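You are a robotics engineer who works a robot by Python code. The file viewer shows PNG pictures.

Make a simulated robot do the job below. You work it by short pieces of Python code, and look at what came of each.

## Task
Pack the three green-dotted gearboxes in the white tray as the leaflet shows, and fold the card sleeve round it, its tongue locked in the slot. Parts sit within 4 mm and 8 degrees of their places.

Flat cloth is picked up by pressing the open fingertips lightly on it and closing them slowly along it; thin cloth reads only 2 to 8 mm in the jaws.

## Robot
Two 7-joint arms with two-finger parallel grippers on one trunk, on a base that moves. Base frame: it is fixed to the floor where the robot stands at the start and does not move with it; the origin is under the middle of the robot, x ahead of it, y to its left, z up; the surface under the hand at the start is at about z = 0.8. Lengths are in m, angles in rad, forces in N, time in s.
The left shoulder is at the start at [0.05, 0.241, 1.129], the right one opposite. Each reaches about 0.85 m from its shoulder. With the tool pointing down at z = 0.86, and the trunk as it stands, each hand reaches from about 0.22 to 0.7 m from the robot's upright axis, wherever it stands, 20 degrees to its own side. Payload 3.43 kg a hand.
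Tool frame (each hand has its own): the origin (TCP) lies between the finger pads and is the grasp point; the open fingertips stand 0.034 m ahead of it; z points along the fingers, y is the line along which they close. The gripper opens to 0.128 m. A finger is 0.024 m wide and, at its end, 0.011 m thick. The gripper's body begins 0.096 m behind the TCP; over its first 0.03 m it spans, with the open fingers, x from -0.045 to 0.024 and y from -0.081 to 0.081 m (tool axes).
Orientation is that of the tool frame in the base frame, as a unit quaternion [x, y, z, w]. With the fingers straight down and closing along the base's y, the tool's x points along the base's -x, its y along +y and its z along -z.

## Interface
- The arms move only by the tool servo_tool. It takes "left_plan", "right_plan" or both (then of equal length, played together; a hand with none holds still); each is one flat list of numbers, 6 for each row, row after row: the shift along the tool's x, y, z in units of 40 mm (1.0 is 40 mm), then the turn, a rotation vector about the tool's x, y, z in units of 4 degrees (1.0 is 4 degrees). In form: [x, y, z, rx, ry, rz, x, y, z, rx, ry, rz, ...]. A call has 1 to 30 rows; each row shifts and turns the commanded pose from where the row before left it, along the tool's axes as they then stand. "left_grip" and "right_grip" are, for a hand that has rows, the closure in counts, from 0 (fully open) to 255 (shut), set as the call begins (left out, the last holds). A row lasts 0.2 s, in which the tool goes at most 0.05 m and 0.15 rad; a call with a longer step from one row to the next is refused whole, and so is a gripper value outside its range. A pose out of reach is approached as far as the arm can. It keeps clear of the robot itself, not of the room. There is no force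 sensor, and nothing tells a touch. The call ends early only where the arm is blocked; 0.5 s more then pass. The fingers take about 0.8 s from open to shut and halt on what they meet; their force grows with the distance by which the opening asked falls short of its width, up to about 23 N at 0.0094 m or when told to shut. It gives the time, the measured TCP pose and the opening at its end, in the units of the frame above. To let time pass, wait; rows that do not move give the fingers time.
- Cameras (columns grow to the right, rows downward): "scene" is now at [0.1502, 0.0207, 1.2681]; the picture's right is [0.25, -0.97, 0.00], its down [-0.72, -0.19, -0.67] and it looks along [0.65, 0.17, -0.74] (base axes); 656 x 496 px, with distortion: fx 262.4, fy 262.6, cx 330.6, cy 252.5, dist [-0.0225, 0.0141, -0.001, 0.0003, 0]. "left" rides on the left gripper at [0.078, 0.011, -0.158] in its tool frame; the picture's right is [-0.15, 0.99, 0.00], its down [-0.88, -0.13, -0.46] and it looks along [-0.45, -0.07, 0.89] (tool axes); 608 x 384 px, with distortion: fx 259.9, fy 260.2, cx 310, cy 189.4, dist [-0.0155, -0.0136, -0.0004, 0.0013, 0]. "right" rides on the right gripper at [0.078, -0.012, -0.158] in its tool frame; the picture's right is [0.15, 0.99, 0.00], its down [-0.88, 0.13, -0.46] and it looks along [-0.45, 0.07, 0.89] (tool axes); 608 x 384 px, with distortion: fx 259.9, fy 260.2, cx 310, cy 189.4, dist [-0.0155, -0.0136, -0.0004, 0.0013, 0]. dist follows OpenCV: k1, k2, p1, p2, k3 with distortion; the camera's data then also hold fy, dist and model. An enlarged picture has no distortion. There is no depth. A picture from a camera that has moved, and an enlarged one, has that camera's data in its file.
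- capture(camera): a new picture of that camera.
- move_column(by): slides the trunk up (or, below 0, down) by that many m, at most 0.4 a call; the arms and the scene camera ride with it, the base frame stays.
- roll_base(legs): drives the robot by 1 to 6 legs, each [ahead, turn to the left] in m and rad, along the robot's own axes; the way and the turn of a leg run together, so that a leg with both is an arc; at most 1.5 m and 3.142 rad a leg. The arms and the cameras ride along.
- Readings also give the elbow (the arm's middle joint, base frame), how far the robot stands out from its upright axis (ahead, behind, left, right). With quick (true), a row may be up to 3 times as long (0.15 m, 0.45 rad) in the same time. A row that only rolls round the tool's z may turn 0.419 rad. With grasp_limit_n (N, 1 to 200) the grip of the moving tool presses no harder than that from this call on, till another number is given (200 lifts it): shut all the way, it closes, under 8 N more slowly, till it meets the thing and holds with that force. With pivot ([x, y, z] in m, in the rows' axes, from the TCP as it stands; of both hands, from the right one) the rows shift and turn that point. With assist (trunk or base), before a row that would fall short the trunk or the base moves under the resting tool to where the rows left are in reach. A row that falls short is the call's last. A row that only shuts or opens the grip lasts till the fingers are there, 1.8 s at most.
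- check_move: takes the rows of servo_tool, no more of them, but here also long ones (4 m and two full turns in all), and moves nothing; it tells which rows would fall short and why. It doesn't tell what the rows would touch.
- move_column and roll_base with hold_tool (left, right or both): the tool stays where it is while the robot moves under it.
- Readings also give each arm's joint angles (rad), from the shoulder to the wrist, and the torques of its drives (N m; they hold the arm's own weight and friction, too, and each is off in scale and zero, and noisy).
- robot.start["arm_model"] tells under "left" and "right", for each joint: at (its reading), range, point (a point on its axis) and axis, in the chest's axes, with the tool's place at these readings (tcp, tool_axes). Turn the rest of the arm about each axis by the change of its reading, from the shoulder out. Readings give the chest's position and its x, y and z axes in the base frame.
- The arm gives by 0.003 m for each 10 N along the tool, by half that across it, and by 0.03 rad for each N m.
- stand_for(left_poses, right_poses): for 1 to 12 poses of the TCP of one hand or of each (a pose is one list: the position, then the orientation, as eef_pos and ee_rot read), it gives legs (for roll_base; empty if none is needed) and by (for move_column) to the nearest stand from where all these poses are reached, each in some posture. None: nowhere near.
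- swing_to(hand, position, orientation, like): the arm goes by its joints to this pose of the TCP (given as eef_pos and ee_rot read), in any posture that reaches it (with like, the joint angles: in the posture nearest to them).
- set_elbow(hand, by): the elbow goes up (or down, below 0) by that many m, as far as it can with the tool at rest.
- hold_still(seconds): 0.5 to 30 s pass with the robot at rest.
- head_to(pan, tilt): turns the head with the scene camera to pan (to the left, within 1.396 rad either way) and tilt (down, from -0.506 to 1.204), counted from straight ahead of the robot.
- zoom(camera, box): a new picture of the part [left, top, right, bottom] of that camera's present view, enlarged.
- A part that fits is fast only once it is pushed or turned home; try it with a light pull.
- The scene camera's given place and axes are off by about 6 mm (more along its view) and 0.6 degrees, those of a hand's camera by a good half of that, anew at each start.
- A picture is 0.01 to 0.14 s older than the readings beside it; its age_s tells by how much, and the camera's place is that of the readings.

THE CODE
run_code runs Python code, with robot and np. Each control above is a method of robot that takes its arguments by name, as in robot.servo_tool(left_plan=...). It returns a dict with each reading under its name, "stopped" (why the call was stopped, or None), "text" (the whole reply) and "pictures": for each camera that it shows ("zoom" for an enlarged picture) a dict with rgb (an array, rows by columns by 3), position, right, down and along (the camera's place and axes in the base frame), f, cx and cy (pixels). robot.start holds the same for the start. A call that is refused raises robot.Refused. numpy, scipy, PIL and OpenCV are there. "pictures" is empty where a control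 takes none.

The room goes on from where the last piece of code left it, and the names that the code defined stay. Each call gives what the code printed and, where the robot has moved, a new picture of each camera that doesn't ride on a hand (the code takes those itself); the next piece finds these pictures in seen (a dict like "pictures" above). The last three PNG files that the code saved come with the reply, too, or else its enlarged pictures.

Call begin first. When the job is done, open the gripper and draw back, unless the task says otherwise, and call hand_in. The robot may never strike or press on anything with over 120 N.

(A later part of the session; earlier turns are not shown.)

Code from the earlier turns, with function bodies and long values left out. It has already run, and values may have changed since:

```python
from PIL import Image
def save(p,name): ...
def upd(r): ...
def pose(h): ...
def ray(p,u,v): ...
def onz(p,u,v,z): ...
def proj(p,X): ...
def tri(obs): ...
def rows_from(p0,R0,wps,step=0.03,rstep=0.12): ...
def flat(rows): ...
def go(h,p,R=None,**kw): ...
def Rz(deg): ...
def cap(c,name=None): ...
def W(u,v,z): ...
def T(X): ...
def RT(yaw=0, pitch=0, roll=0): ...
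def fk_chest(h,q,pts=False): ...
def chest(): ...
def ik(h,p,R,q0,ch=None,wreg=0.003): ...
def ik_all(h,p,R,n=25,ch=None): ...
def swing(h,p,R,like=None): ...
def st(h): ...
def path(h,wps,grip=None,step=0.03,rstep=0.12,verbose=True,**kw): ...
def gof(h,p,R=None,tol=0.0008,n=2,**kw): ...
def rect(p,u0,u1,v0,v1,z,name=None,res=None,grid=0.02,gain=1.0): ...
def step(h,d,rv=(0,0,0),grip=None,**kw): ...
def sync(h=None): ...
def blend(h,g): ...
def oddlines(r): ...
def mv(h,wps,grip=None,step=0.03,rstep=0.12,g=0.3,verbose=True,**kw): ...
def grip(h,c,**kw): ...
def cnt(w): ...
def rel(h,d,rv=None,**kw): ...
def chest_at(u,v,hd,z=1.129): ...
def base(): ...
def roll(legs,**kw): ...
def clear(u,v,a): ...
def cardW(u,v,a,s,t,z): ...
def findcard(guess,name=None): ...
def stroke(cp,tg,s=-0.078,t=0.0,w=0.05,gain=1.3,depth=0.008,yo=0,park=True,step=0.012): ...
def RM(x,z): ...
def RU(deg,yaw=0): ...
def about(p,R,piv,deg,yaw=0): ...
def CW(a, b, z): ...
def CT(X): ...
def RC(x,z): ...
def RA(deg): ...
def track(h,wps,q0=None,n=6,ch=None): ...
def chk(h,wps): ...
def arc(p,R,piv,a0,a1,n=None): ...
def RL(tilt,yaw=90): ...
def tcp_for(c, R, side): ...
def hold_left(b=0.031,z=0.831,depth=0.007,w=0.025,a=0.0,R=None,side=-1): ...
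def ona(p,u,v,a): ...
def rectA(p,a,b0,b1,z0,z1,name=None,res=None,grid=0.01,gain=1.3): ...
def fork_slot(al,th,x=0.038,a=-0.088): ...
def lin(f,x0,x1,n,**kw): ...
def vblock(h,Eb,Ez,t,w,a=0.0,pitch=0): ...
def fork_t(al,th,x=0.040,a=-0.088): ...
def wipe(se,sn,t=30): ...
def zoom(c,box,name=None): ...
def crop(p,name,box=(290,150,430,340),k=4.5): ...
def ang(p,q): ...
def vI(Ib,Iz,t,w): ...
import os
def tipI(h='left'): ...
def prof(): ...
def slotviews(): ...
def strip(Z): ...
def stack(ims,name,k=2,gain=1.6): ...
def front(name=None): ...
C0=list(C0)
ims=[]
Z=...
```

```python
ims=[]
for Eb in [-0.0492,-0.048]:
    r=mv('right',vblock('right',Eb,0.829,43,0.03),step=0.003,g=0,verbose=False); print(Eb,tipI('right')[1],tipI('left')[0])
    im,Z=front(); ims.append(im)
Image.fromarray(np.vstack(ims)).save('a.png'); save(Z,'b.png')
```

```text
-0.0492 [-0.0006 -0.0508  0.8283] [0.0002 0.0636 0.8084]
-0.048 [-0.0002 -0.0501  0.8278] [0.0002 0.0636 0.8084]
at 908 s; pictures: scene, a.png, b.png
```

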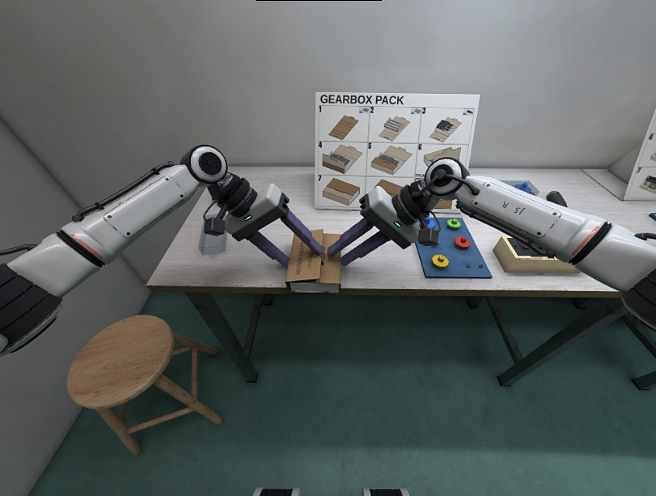

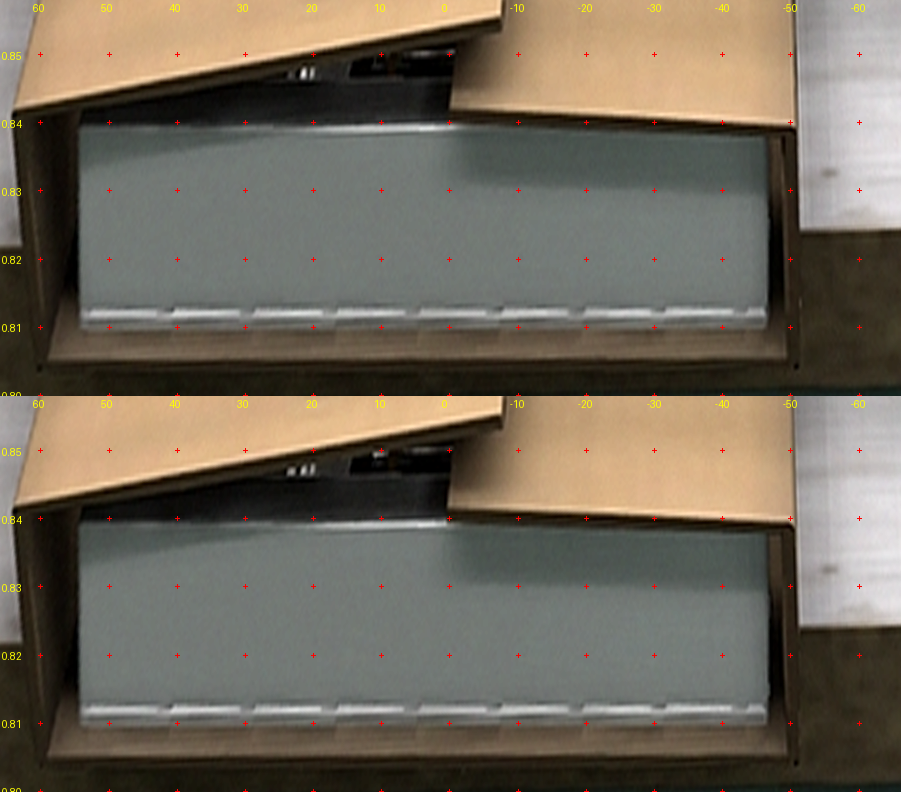

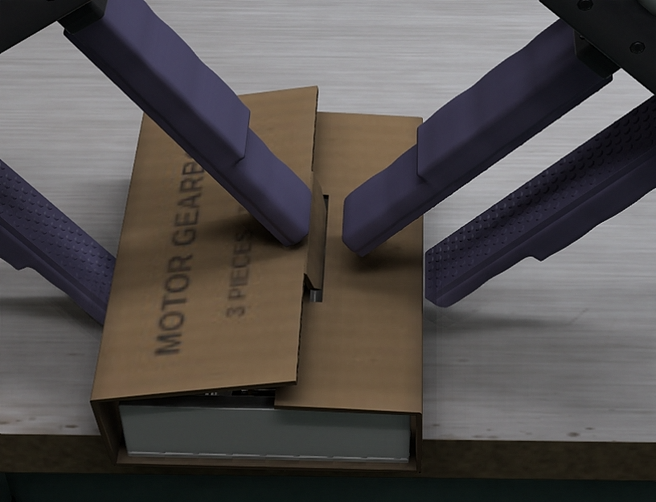

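```python
C0[1]+=0.0046
def tview(Z):
    rectA(Z,-0.020,-0.040,0.020,0.825,0.865,'tmp.png',res=0.06/600,gain=2.2); im=np.asarray(Image.open('tmp.png')); os.remove('tmp.png'); return im
Z=prof(); t0=tview(Z)
r=mv('left',[vI(-0.003,0.850,28,0.075),vI(-0.003,0.8455,20,0.075)],step=0.003,rstep=0.04,g=0,verbose=False); print(tipI('left'))
r=mv('left',vI(-0.003,0.845,17,0.066),grip=cnt(0.066),step=0.002,rstep=0.03,g=0,verbose=False); print(tipI('left'))
im,Z=front(); t1=tview(Z)
Image.fromarray(np.vstack([t0,t1])).save('c.png')
Image.fromarray(im).save('a.png'); save(Z,'b.png')
```

```text
(array([0.0004, 0.0683, 0.8199]), array([ 0.0006, -0.0018,  0.8456]))
(array([-0.0005,  0.0589,  0.8246]), array([-0.0002, -0.0041,  0.8438]))
at 911 s; pictures: scene, c.png, a.png, b.png
```

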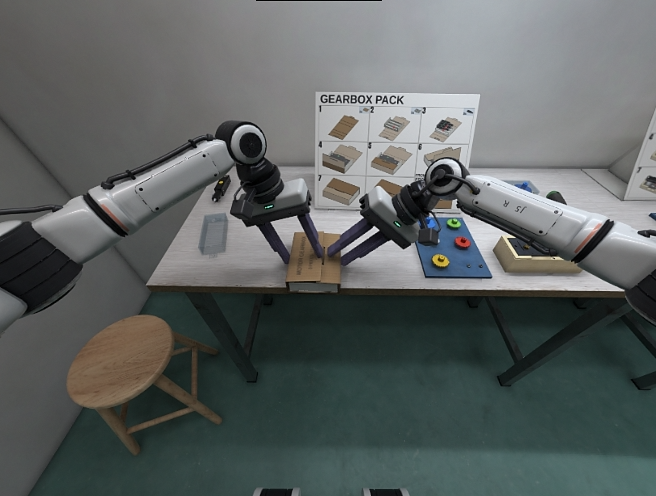

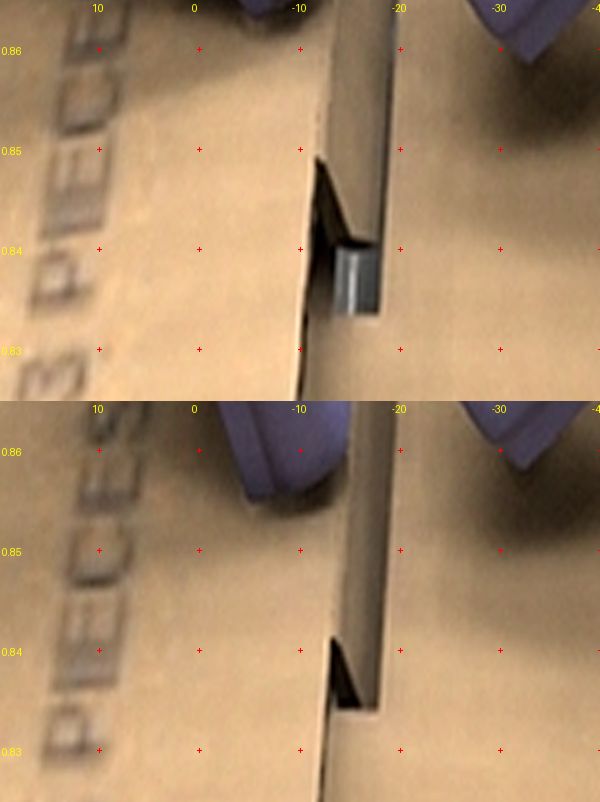

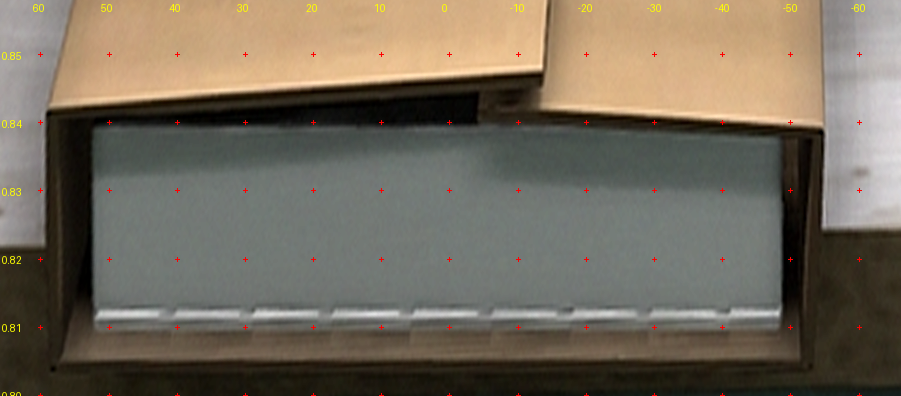

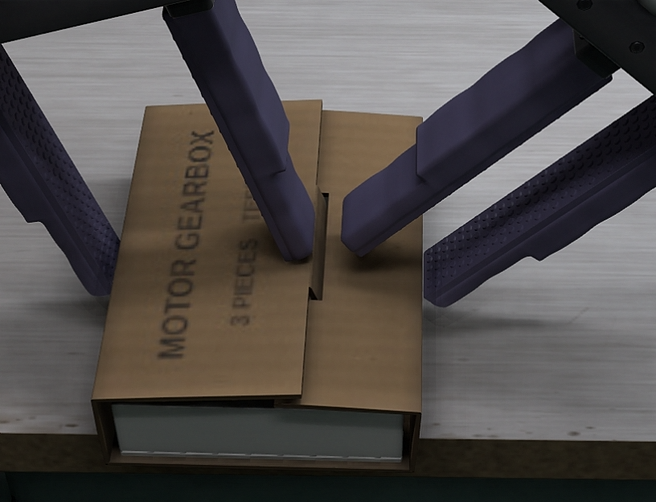

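```python
C0[1]+=0.0027
ims=[];ts=[]
for Ib in [-0.0085,-0.011,-0.0135]:
    r=mv('left',vI(Ib,0.8465,17,0.066),step=0.002,g=0,verbose=False); print(tipI('left'),tipI('right')[1])
    im,Z=front(); ims.append(im); ts.append(tview(Z))
Image.fromarray(np.vstack(ts)).save('c.png')
Image.fromarray(np.vstack(ims)).save('a.png'); save(Z,'b.png')
```

```text
(array([-0.0001,  0.0551,  0.8268]), array([ 0.0002, -0.0083,  0.8459])) [-0.0019 -0.0569  0.8283]
(array([0.0001, 0.0547, 0.8266]), array([ 0.0004, -0.0087,  0.8458])) [-0.0004 -0.0582  0.8275]
(array([-0.0002,  0.0524,  0.8262]), array([ 0.0002, -0.0117,  0.8453])) [-0.0008 -0.0583  0.8281]
at 913 s; pictures: scene, c.png, a.png, b.png
```

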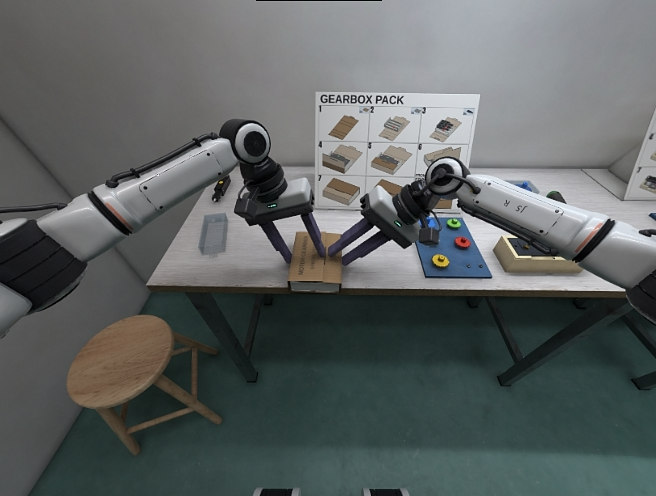

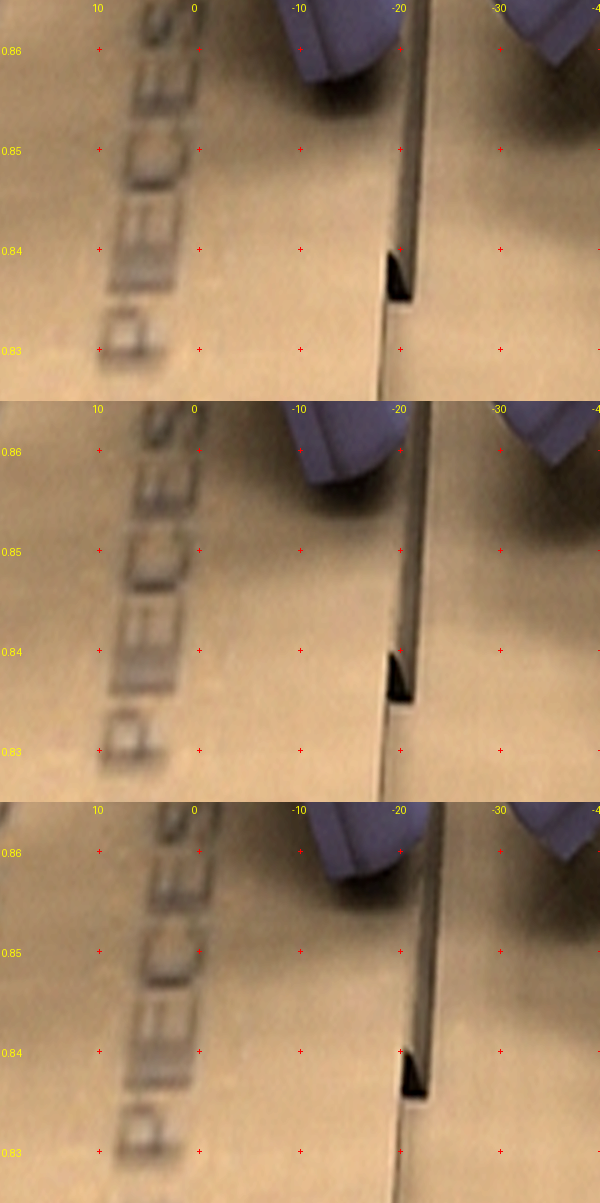

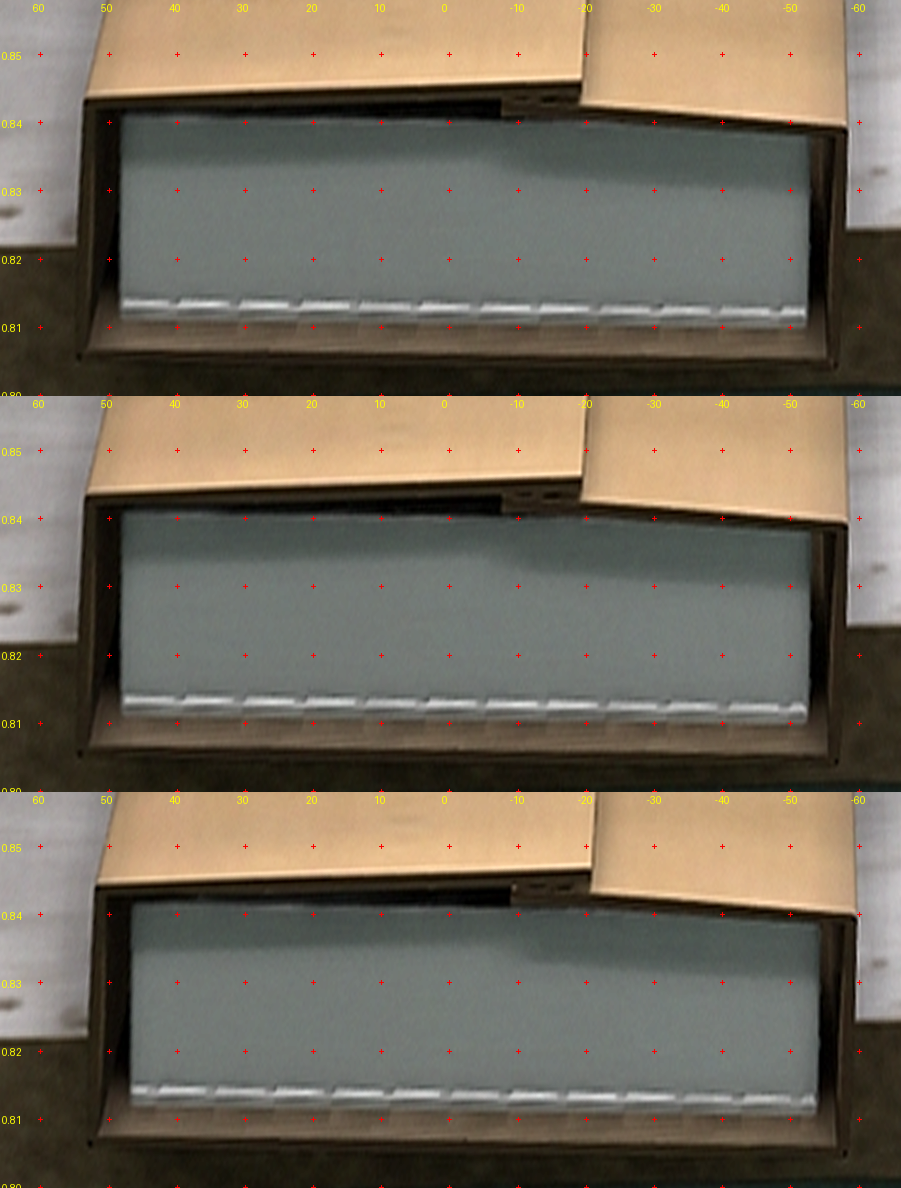

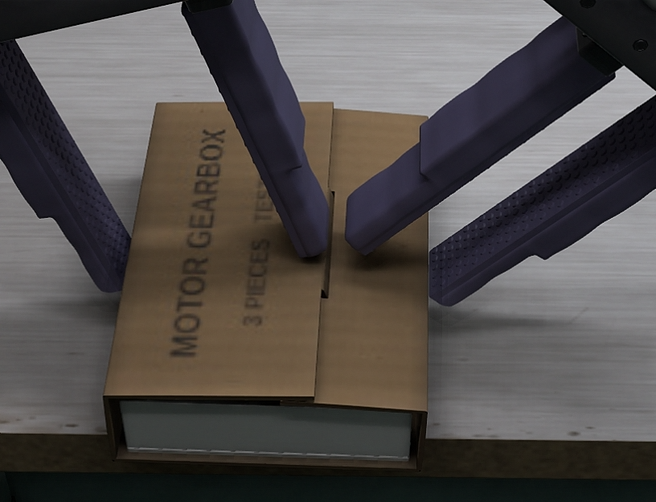

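```python
r=mv('left',[vI(-0.006,0.848,17,0.066),vI(0.004,0.856,20,0.066),vI(0.014,0.875,25,0.066)],step=0.004,rstep=0.04,g=0,verbose=False); print(tipI('left'),tipI('right'))
def front(name=None,z1=0.858):
    Z=prof(); 
    rectA(Z,-0.075,-0.072,0.072,0.800,z1,'tmp.png',gain=1.9); im=np.asarray(Image.open('tmp.png')); os.remove('tmp.png')
    return im,Z
def tview(Z,a=-0.020):
    rectA(Z,a,-0.040,0.020,0.825,0.875,'tmp.png',res=0.06/600,gain=2.2); im=np.asarray(Image.open('tmp.png')); os.remove('tmp.png'); return im
im,Z=front(z1=0.875)
Image.fromarray(tview(Z)).save('c.png')
Image.fromarray(im).save('a.png'); save(Z,'b.png')
```

```text
(array([0.0013, 0.0756, 0.8474]), array([0.0014, 0.016 , 0.8751])) (array([-0.001 , -0.0335,  0.8488]), array([-0.001 , -0.0559,  0.8281]))
at 915 s; pictures: scene, c.png, a.png, b.png
```

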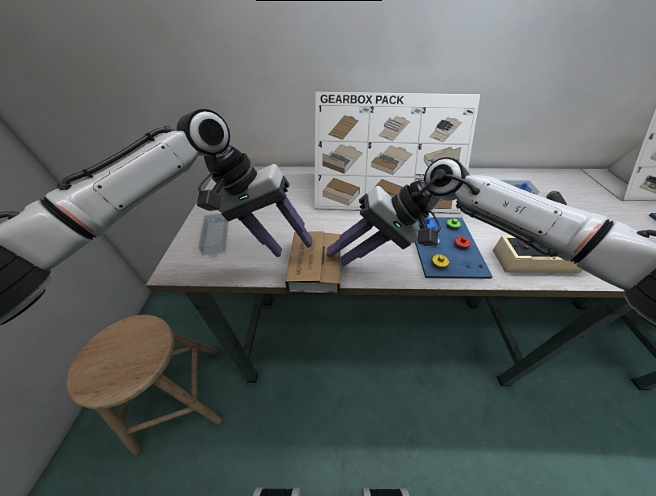

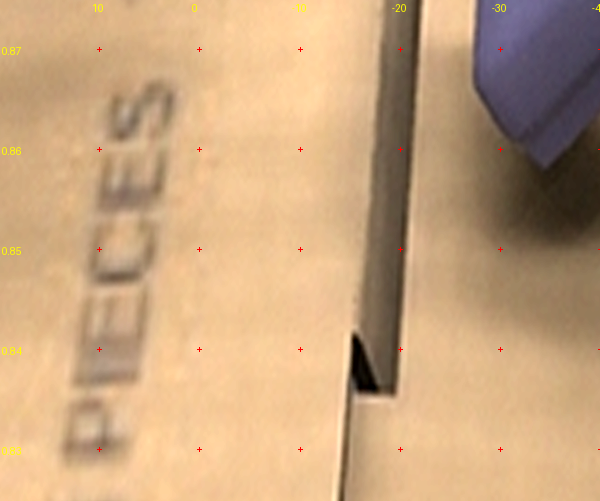

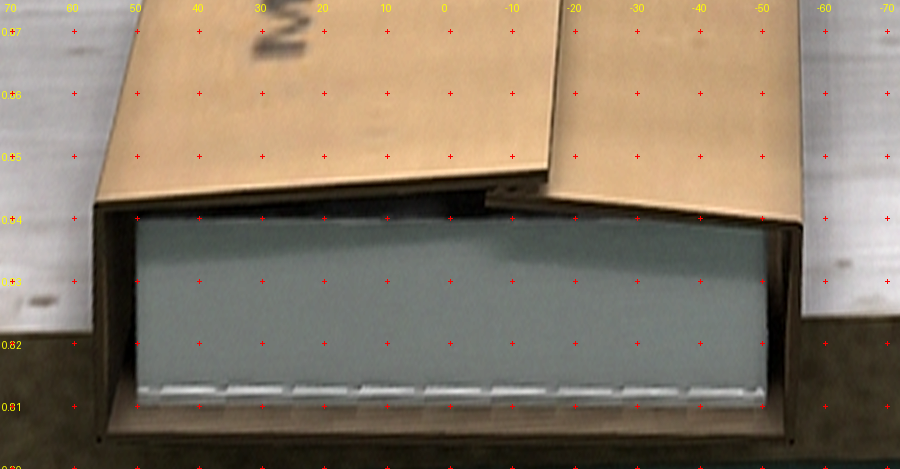

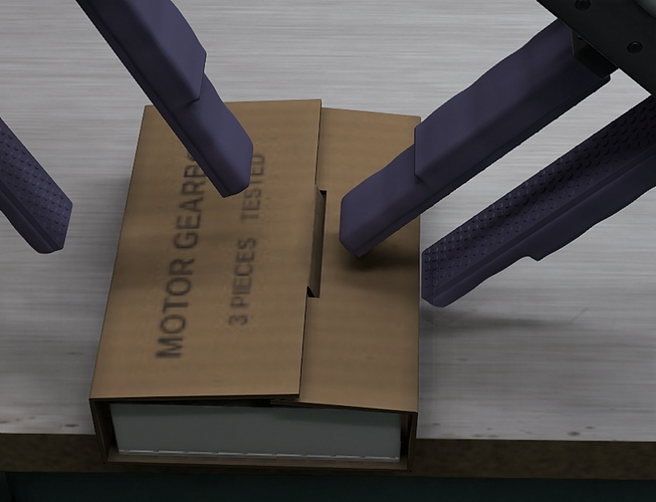

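```python
r=mv('left',[vblock('left',0.078,0.835,42,0.09),vblock('left',0.066,0.814,42,0.09)],grip=cnt(0.09),step=0.008,rstep=0.08,verbose=False)
r=mv('left',vblock('left',0.058,0.811,42,0.09),step=0.004,verbose=False); print(tipI('left'))
ims=[]
for Eb in [-0.0525,-0.0505]:
    r=mv('right',vblock('right',Eb,0.829,43,0.03),step=0.003,g=0,verbose=False); print(Eb,tipI('right')[1],tipI('left')[0])
    im,Z=front(z1=0.875); ims.append(im)
Image.fromarray(tview(Z)).save('c.png')
Image.fromarray(np.vstack(ims)).save('a.png'); save(Z,'b.png')
```

```text
(array([0.0002, 0.0581, 0.8111]), array([-0.0002, -0.008 ,  0.8714]))
-0.0525 [-0.0002 -0.0551  0.8268] [0.0001 0.0586 0.8111]
-0.0505 [-0.0018 -0.0524  0.8261] [0.0013 0.0593 0.811 ]
at 919 s; pictures: scene, c.png, a.png, b.png
```

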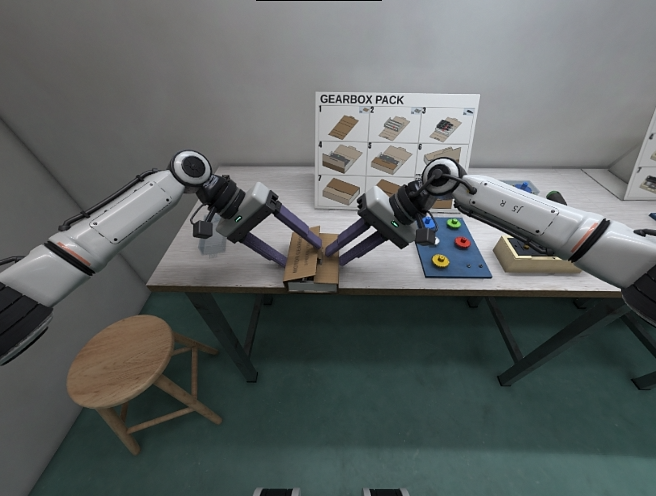

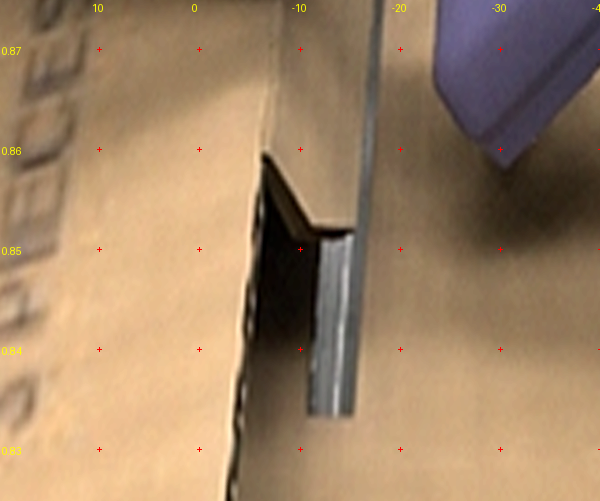

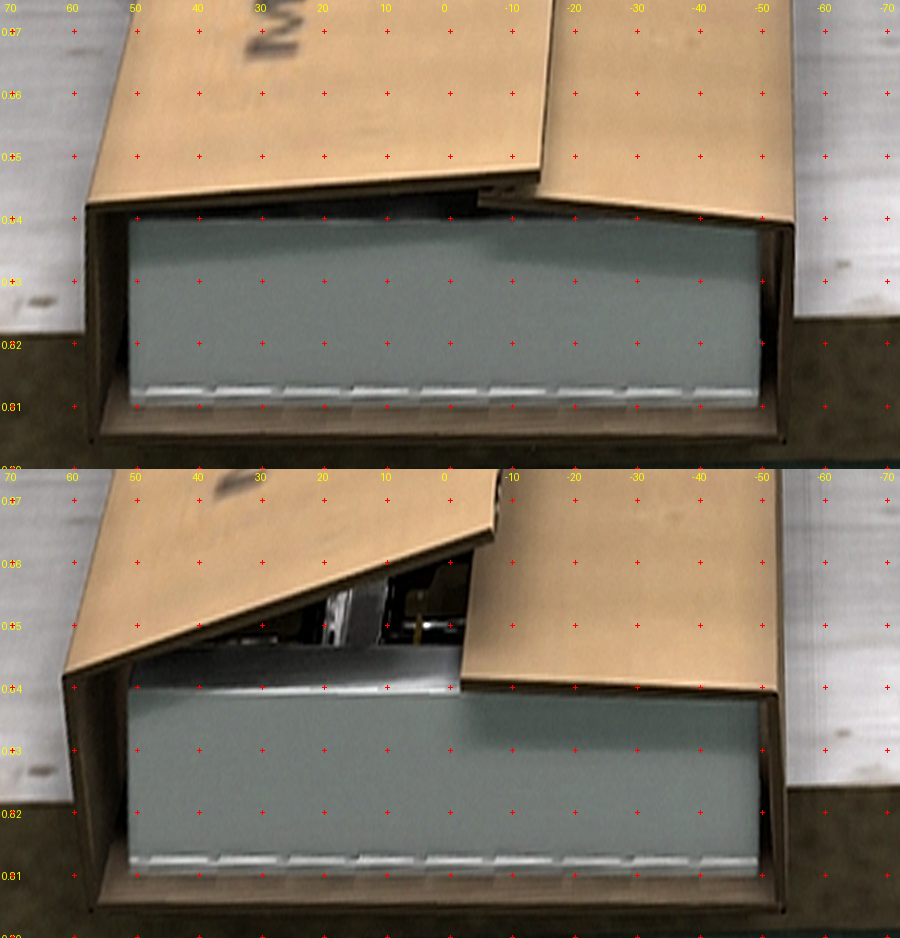

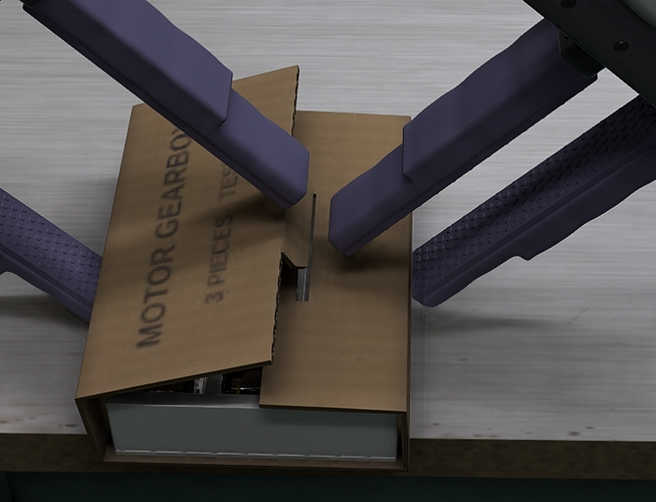

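```python
r=mv('right',[vblock('right',-0.0545,0.829,43,0.03)],step=0.003,g=0,verbose=False)
r=mv('left',[vblock('left',0.076,0.813,42,0.09),vblock('left',0.080,0.834,38,0.09)],step=0.006,verbose=False)
im0,Z=front(z1=0.885)
r=mv('left',[vblock('left',0.078,0.834,38,0.055)],grip=cnt(0.055),step=0.002,verbose=False)
print(tipI('left'))
im,Z=front(z1=0.885)
Image.fromarray(np.vstack([im0,im])).save('a.png'); save(Z,'b.png')
```

```text
(array([0.    , 0.0786, 0.8363]), array([0.0001, 0.036 , 0.8698]))
at 923 s; pictures: scene, a.png, b.png
```

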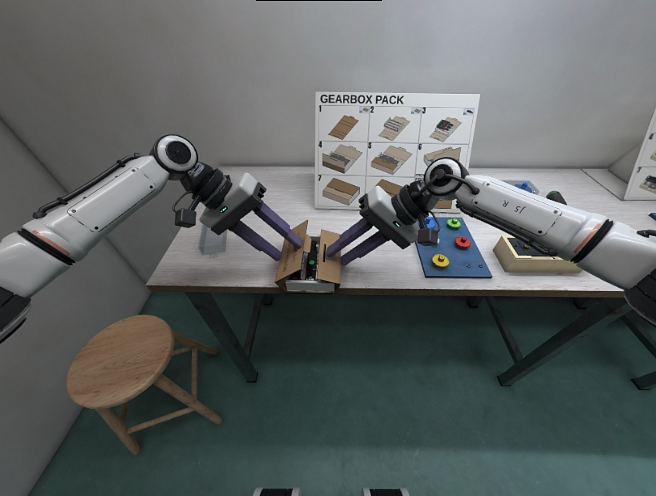

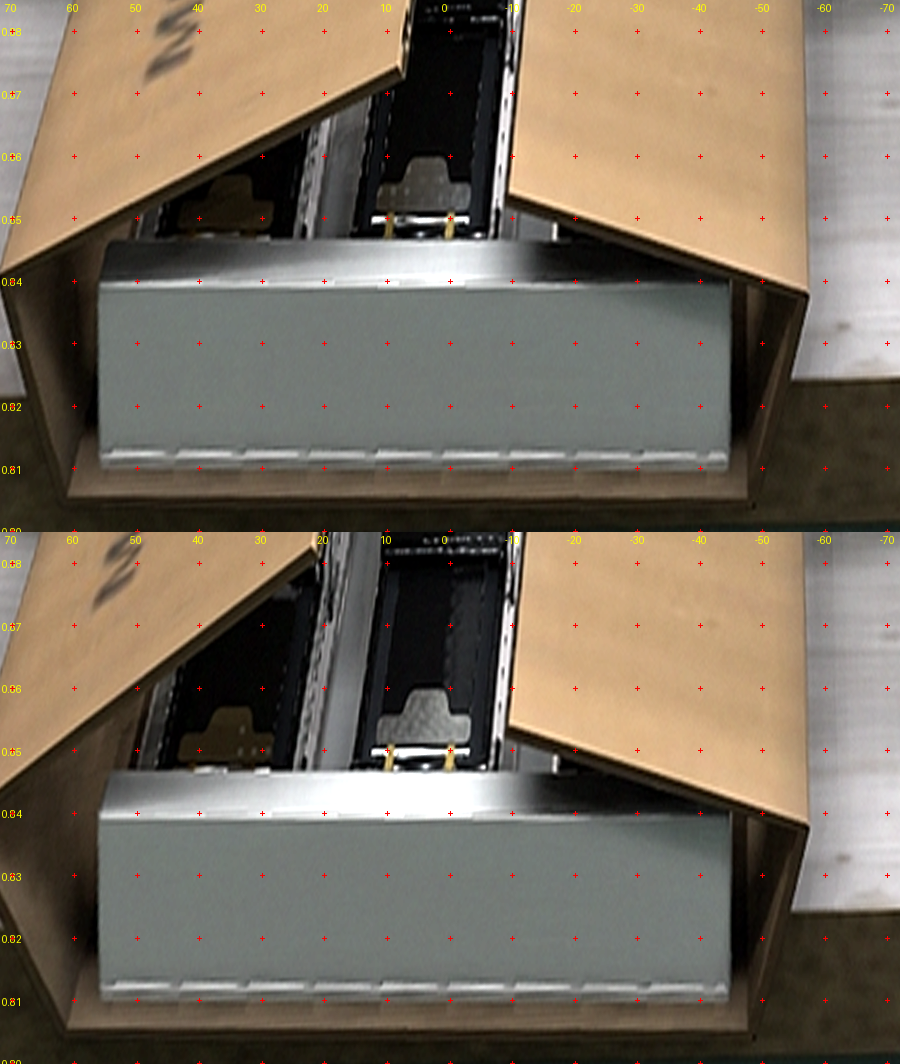

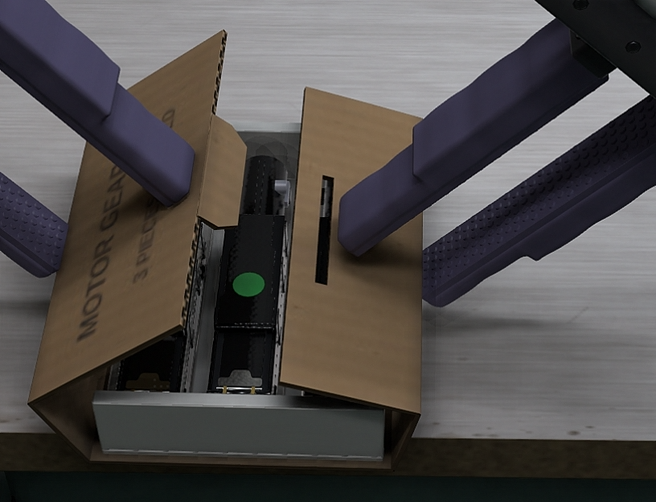

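```python
r=mv('left',[vblock('left',0.0755,0.831,44,0.055)],step=0.003,rstep=0.04,g=0,verbose=False); print(tipI('left'))
def push(cb,cz,t=20):
    tr=np.radians(t); return vblock('right',cb-0.0095*np.cos(tr),cz-0.0095*np.sin(tr),t,0.0)
r=mv('right',[vblock('right',-0.075,0.845,43,0.03),vblock('right',-0.07,0.88,35,0.03)],step=0.01,verbose=False)
r=mv('right',[push(-0.03,0.888),push(-0.002,0.879)],grip=255,step=0.008,verbose=False); print(tipI('right'))
def tview(Z,a=-0.020,b0=-0.03,b1=0.09,z0=0.825,z1=0.905):
    rectA(Z,a,b0,b1,z0,z1,'tmp.png',res=(b1-b0)/900,gain=2.0); im=np.asarray(Image.open('tmp.png')); os.remove('tmp.png'); return im
im,Z=front(z1=0.89)
Image.fromarray(np.vstack([tview(Z),im])).save('a.png'); save(Z,'b.png')
```

```text
(array([-0.0001,  0.0782,  0.8363]), array([-0.0002,  0.0395,  0.8735]))
(array([ 0.0013, -0.0119,  0.8761]), array([ 0.0013, -0.0119,  0.8761]))
at 929 s; pictures: scene, a.png, b.png
```

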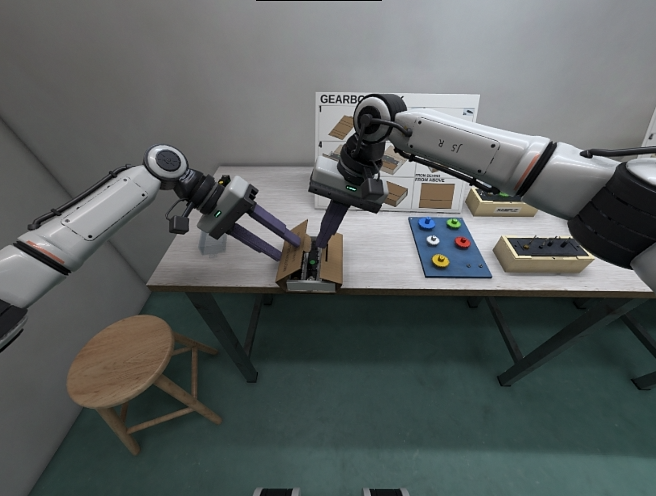

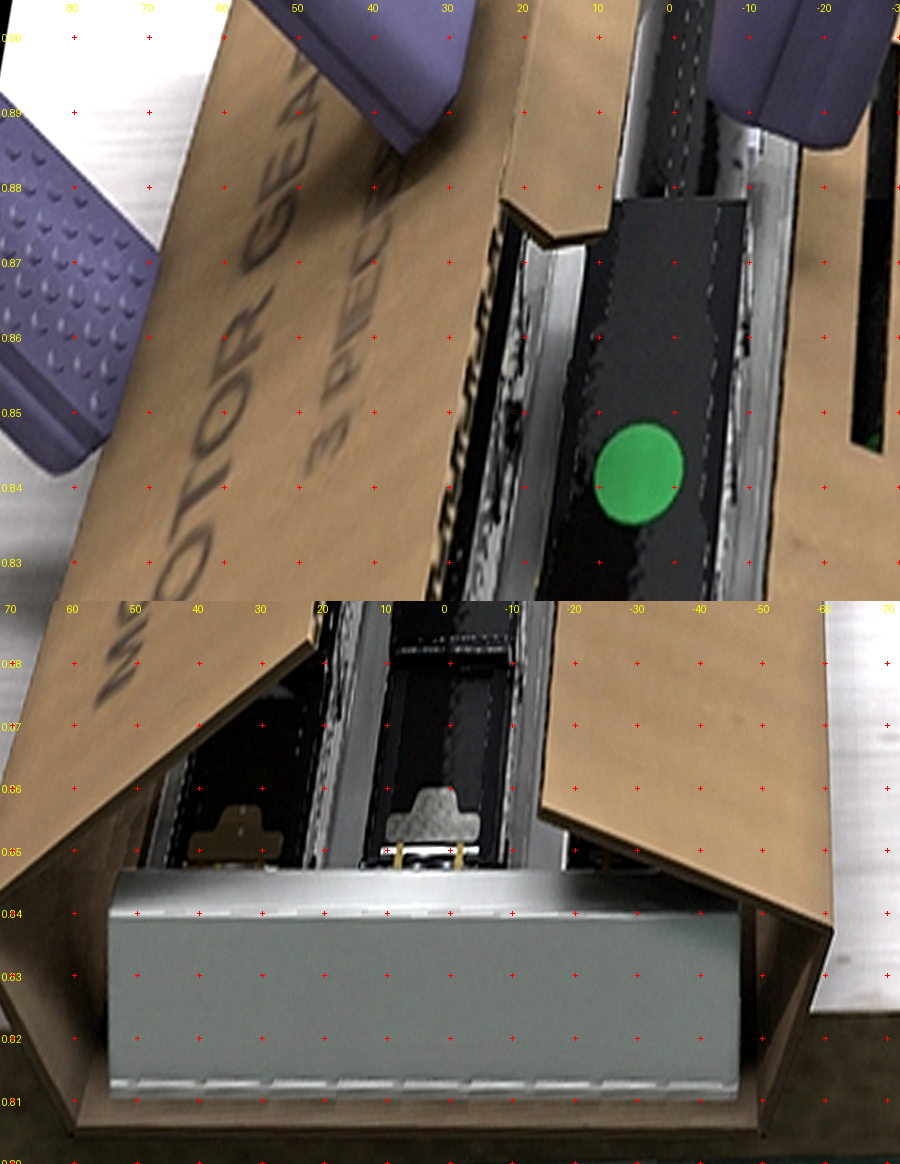

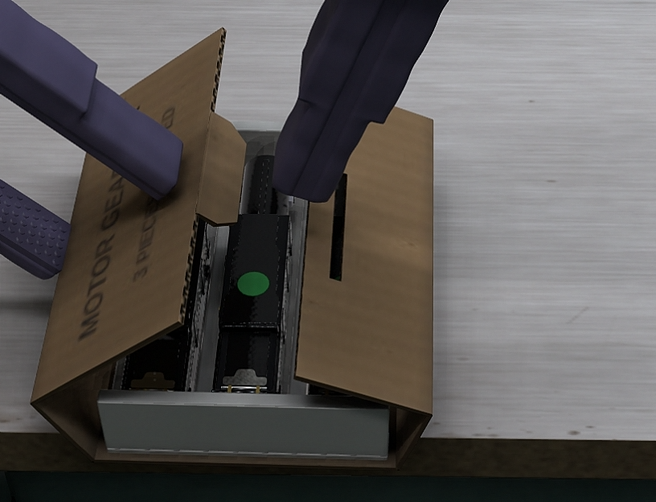

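```python
st('left')
r=mv('left',[vblock('left',0.080,0.835,44,0.055),vblock('left',0.086,0.832,44,0.06)],step=0.003,g=0.5,verbose=False,grip=cnt(0.06)); print(tipI('left')); st('left')
r=mv('left',[vblock('left',0.082,0.827,44,0.06)],step=0.003,g=0.5,verbose=False); print(tipI('left')); st('left')
def front(name=None,z1=0.858,b0=-0.072,b1=0.072):
    Z=prof(); 
    rectA(Z,-0.075,b0,b1,0.800,z1,'tmp.png',gain=1.9,res=(b1-b0)/900); im=np.asarray(Image.open('tmp.png')); os.remove('tmp.png')
    return im,Z
im,Z=front(z1=0.89,b1=0.095)
Image.fromarray(np.vstack([tview(Z),im])).save('a.png'); save(Z,'b.png')
```

```text
left T [0.4102 0.102  0.8792] w 0.0538 q [1.094, 0.585, -0.963, 1.21, 1.775, -1.379, 0.421] tq [10.32, 0.01, 2.09, 1.88, -0.17, 0.2, -0.03]
(array([0.0002, 0.0857, 0.8332]), array([0.0004, 0.0426, 0.8748]))
left T [0.4107 0.1076 0.8785] w 0.0599 q [1.091, 0.592, -0.96, 1.201, 1.782, -1.389, 0.41] tq [15.04, 1.9, 5.57, 2.07, 0.76, 0.19, -0.01]
(array([-0.0019,  0.0815,  0.8263]), array([-0.0017,  0.0383,  0.8679]))
left T [0.4085 0.1034 0.8716] w 0.0599 q [1.079, 0.586, -0.962, 1.204, 1.775, -1.377, 0.408] tq [14.39, 2.24, 5.57, 2.77, 0.73, 0.31, -0.01]
at 931 s; pictures: scene, a.png, b.png
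```

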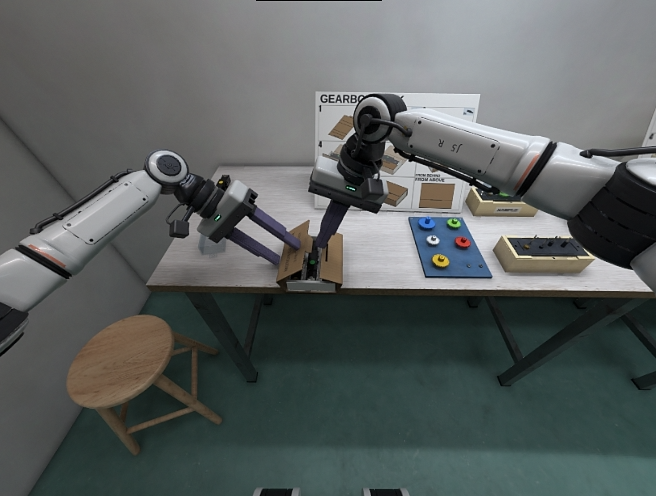

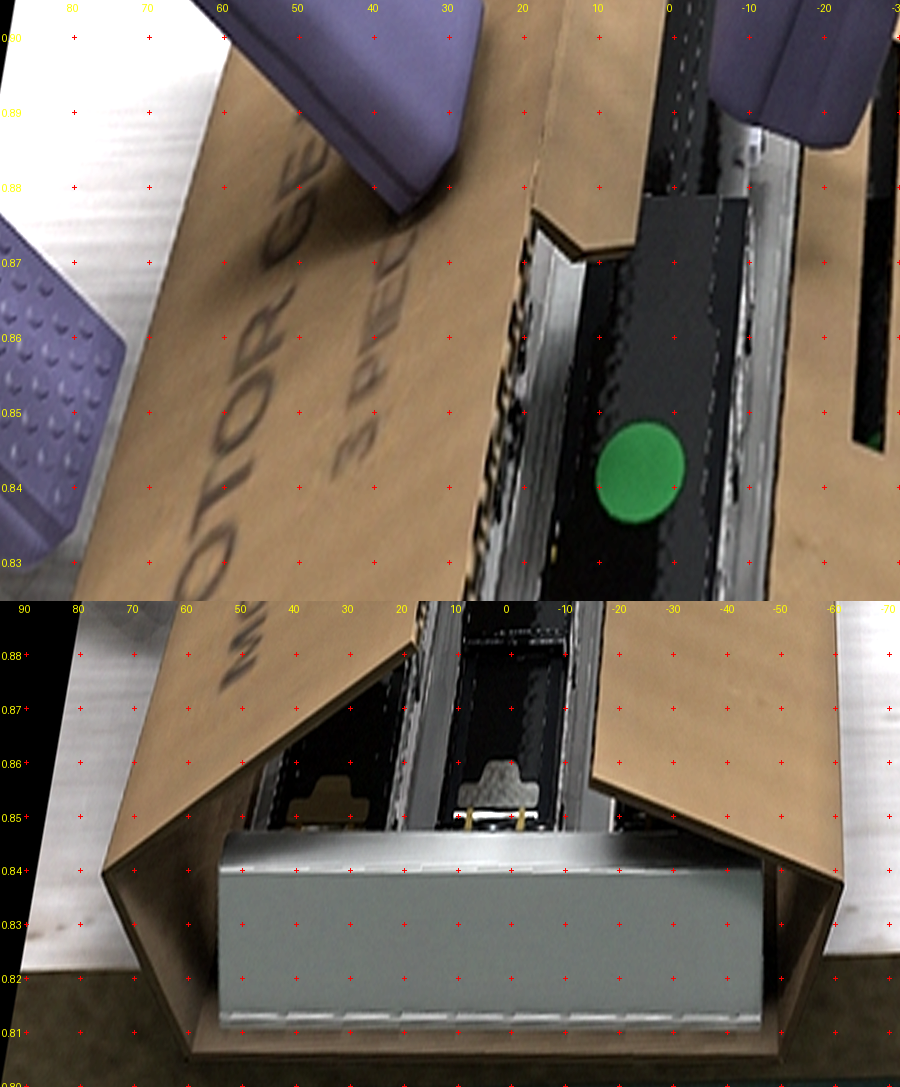

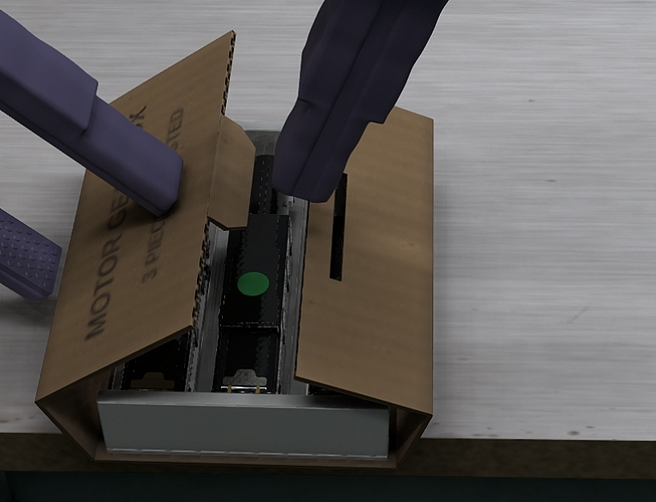

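```python
r=mv('left',[vblock('left',0.0735,0.829,44,0.06)],step=0.003,g=0.0,verbose=False); print(tipI('left'))
Cc=np.array([0.0093,0.8705]); dd=np.array([0.879,-0.477])
r=mv('right',push(*(Cc-0.005*dd)),step=0.004,verbose=False)
ims=[]
for s in [0.002,0.007]:
    r=mv('right',push(*(Cc+s*dd)),step=0.003,g=0,verbose=False); print(s,tipI('right')[0],tipI('left')[0])
    im,Z=front(z1=0.89,b1=0.095); ims.append(tview(Z,z0=0.845))
Image.fromarray(np.vstack(ims)).save('a.png'); Image.fromarray(im).save('c.png'); save(Z,'b.png')
```

```text
(array([0.0007, 0.074 , 0.8281]), array([0.0005, 0.0309, 0.8697]))
0.002 [-0.0004  0.0012  0.8674] [0.0007 0.0741 0.8283]
0.007 [-0.0018  0.0056  0.8655] [0.0004 0.0746 0.8281]
at 935 s; pictures: scene, a.png, c.png, b.png
```

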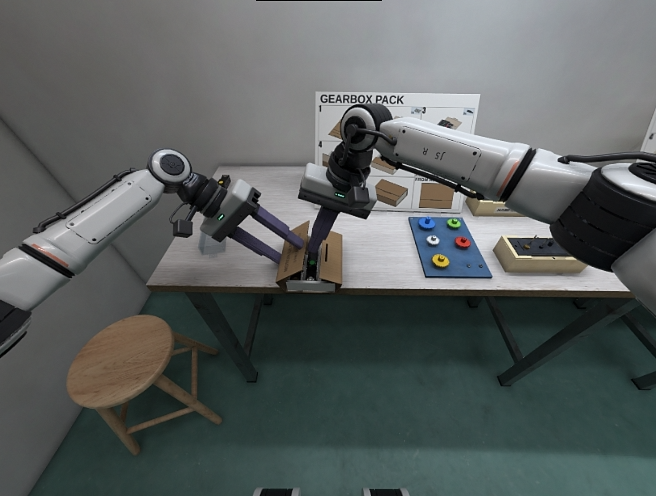

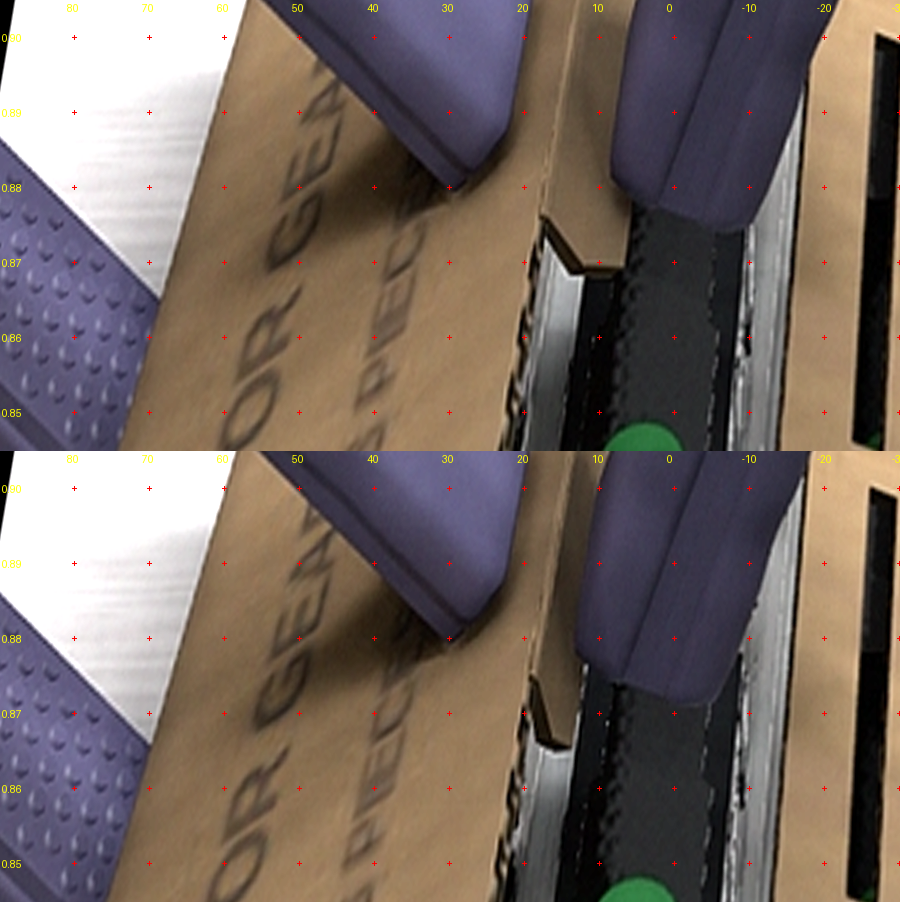

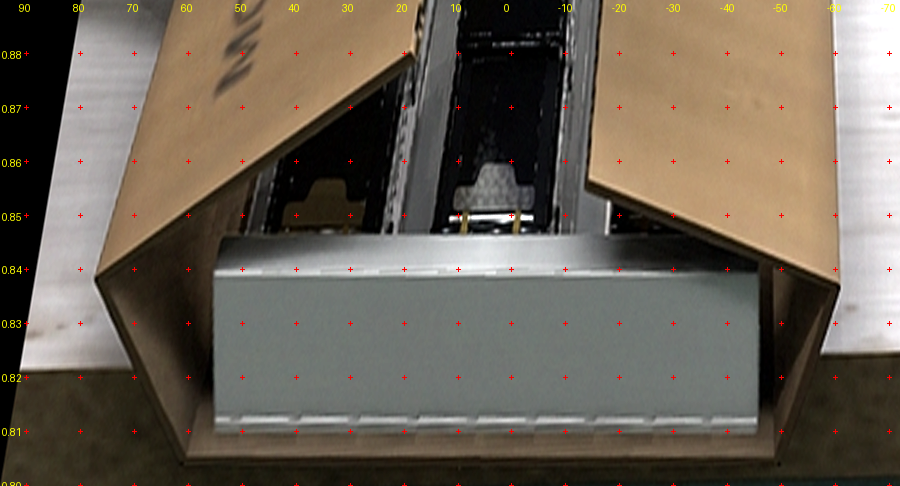

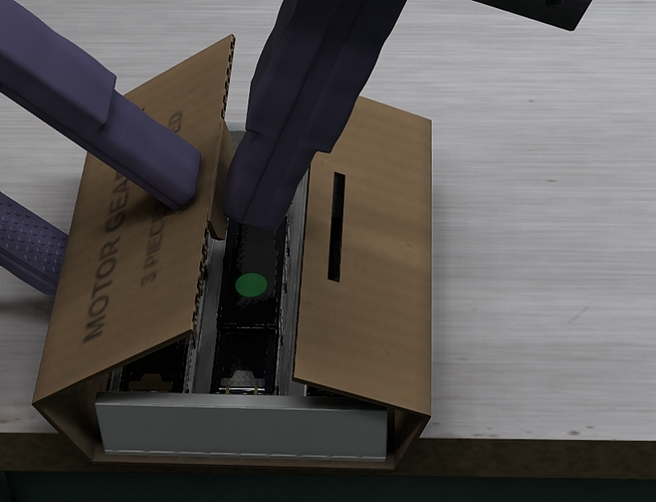

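```python
ims=[]
for s in [0.0115,0.0145]:
    r=mv('right',push(*(Cc+s*dd)),step=0.003,g=0,verbose=False); print(s,tipI('right')[0],tipI('left')[0])
    im,Z=front(z1=0.89,b1=0.095); ims.append(tview(Z,z0=0.845))
Image.fromarray(np.vstack(ims)).save('a.png'); Image.fromarray(im).save('c.png'); save(Z,'b.png')
```

```text
0.0115 [-0.0012  0.0099  0.8622] [0.0002 0.0763 0.8272]
0.0145 [-0.0005  0.0118  0.8613] [0.0004 0.0769 0.8269]
at 937 s; pictures: scene, a.png, c.png, b.png
```

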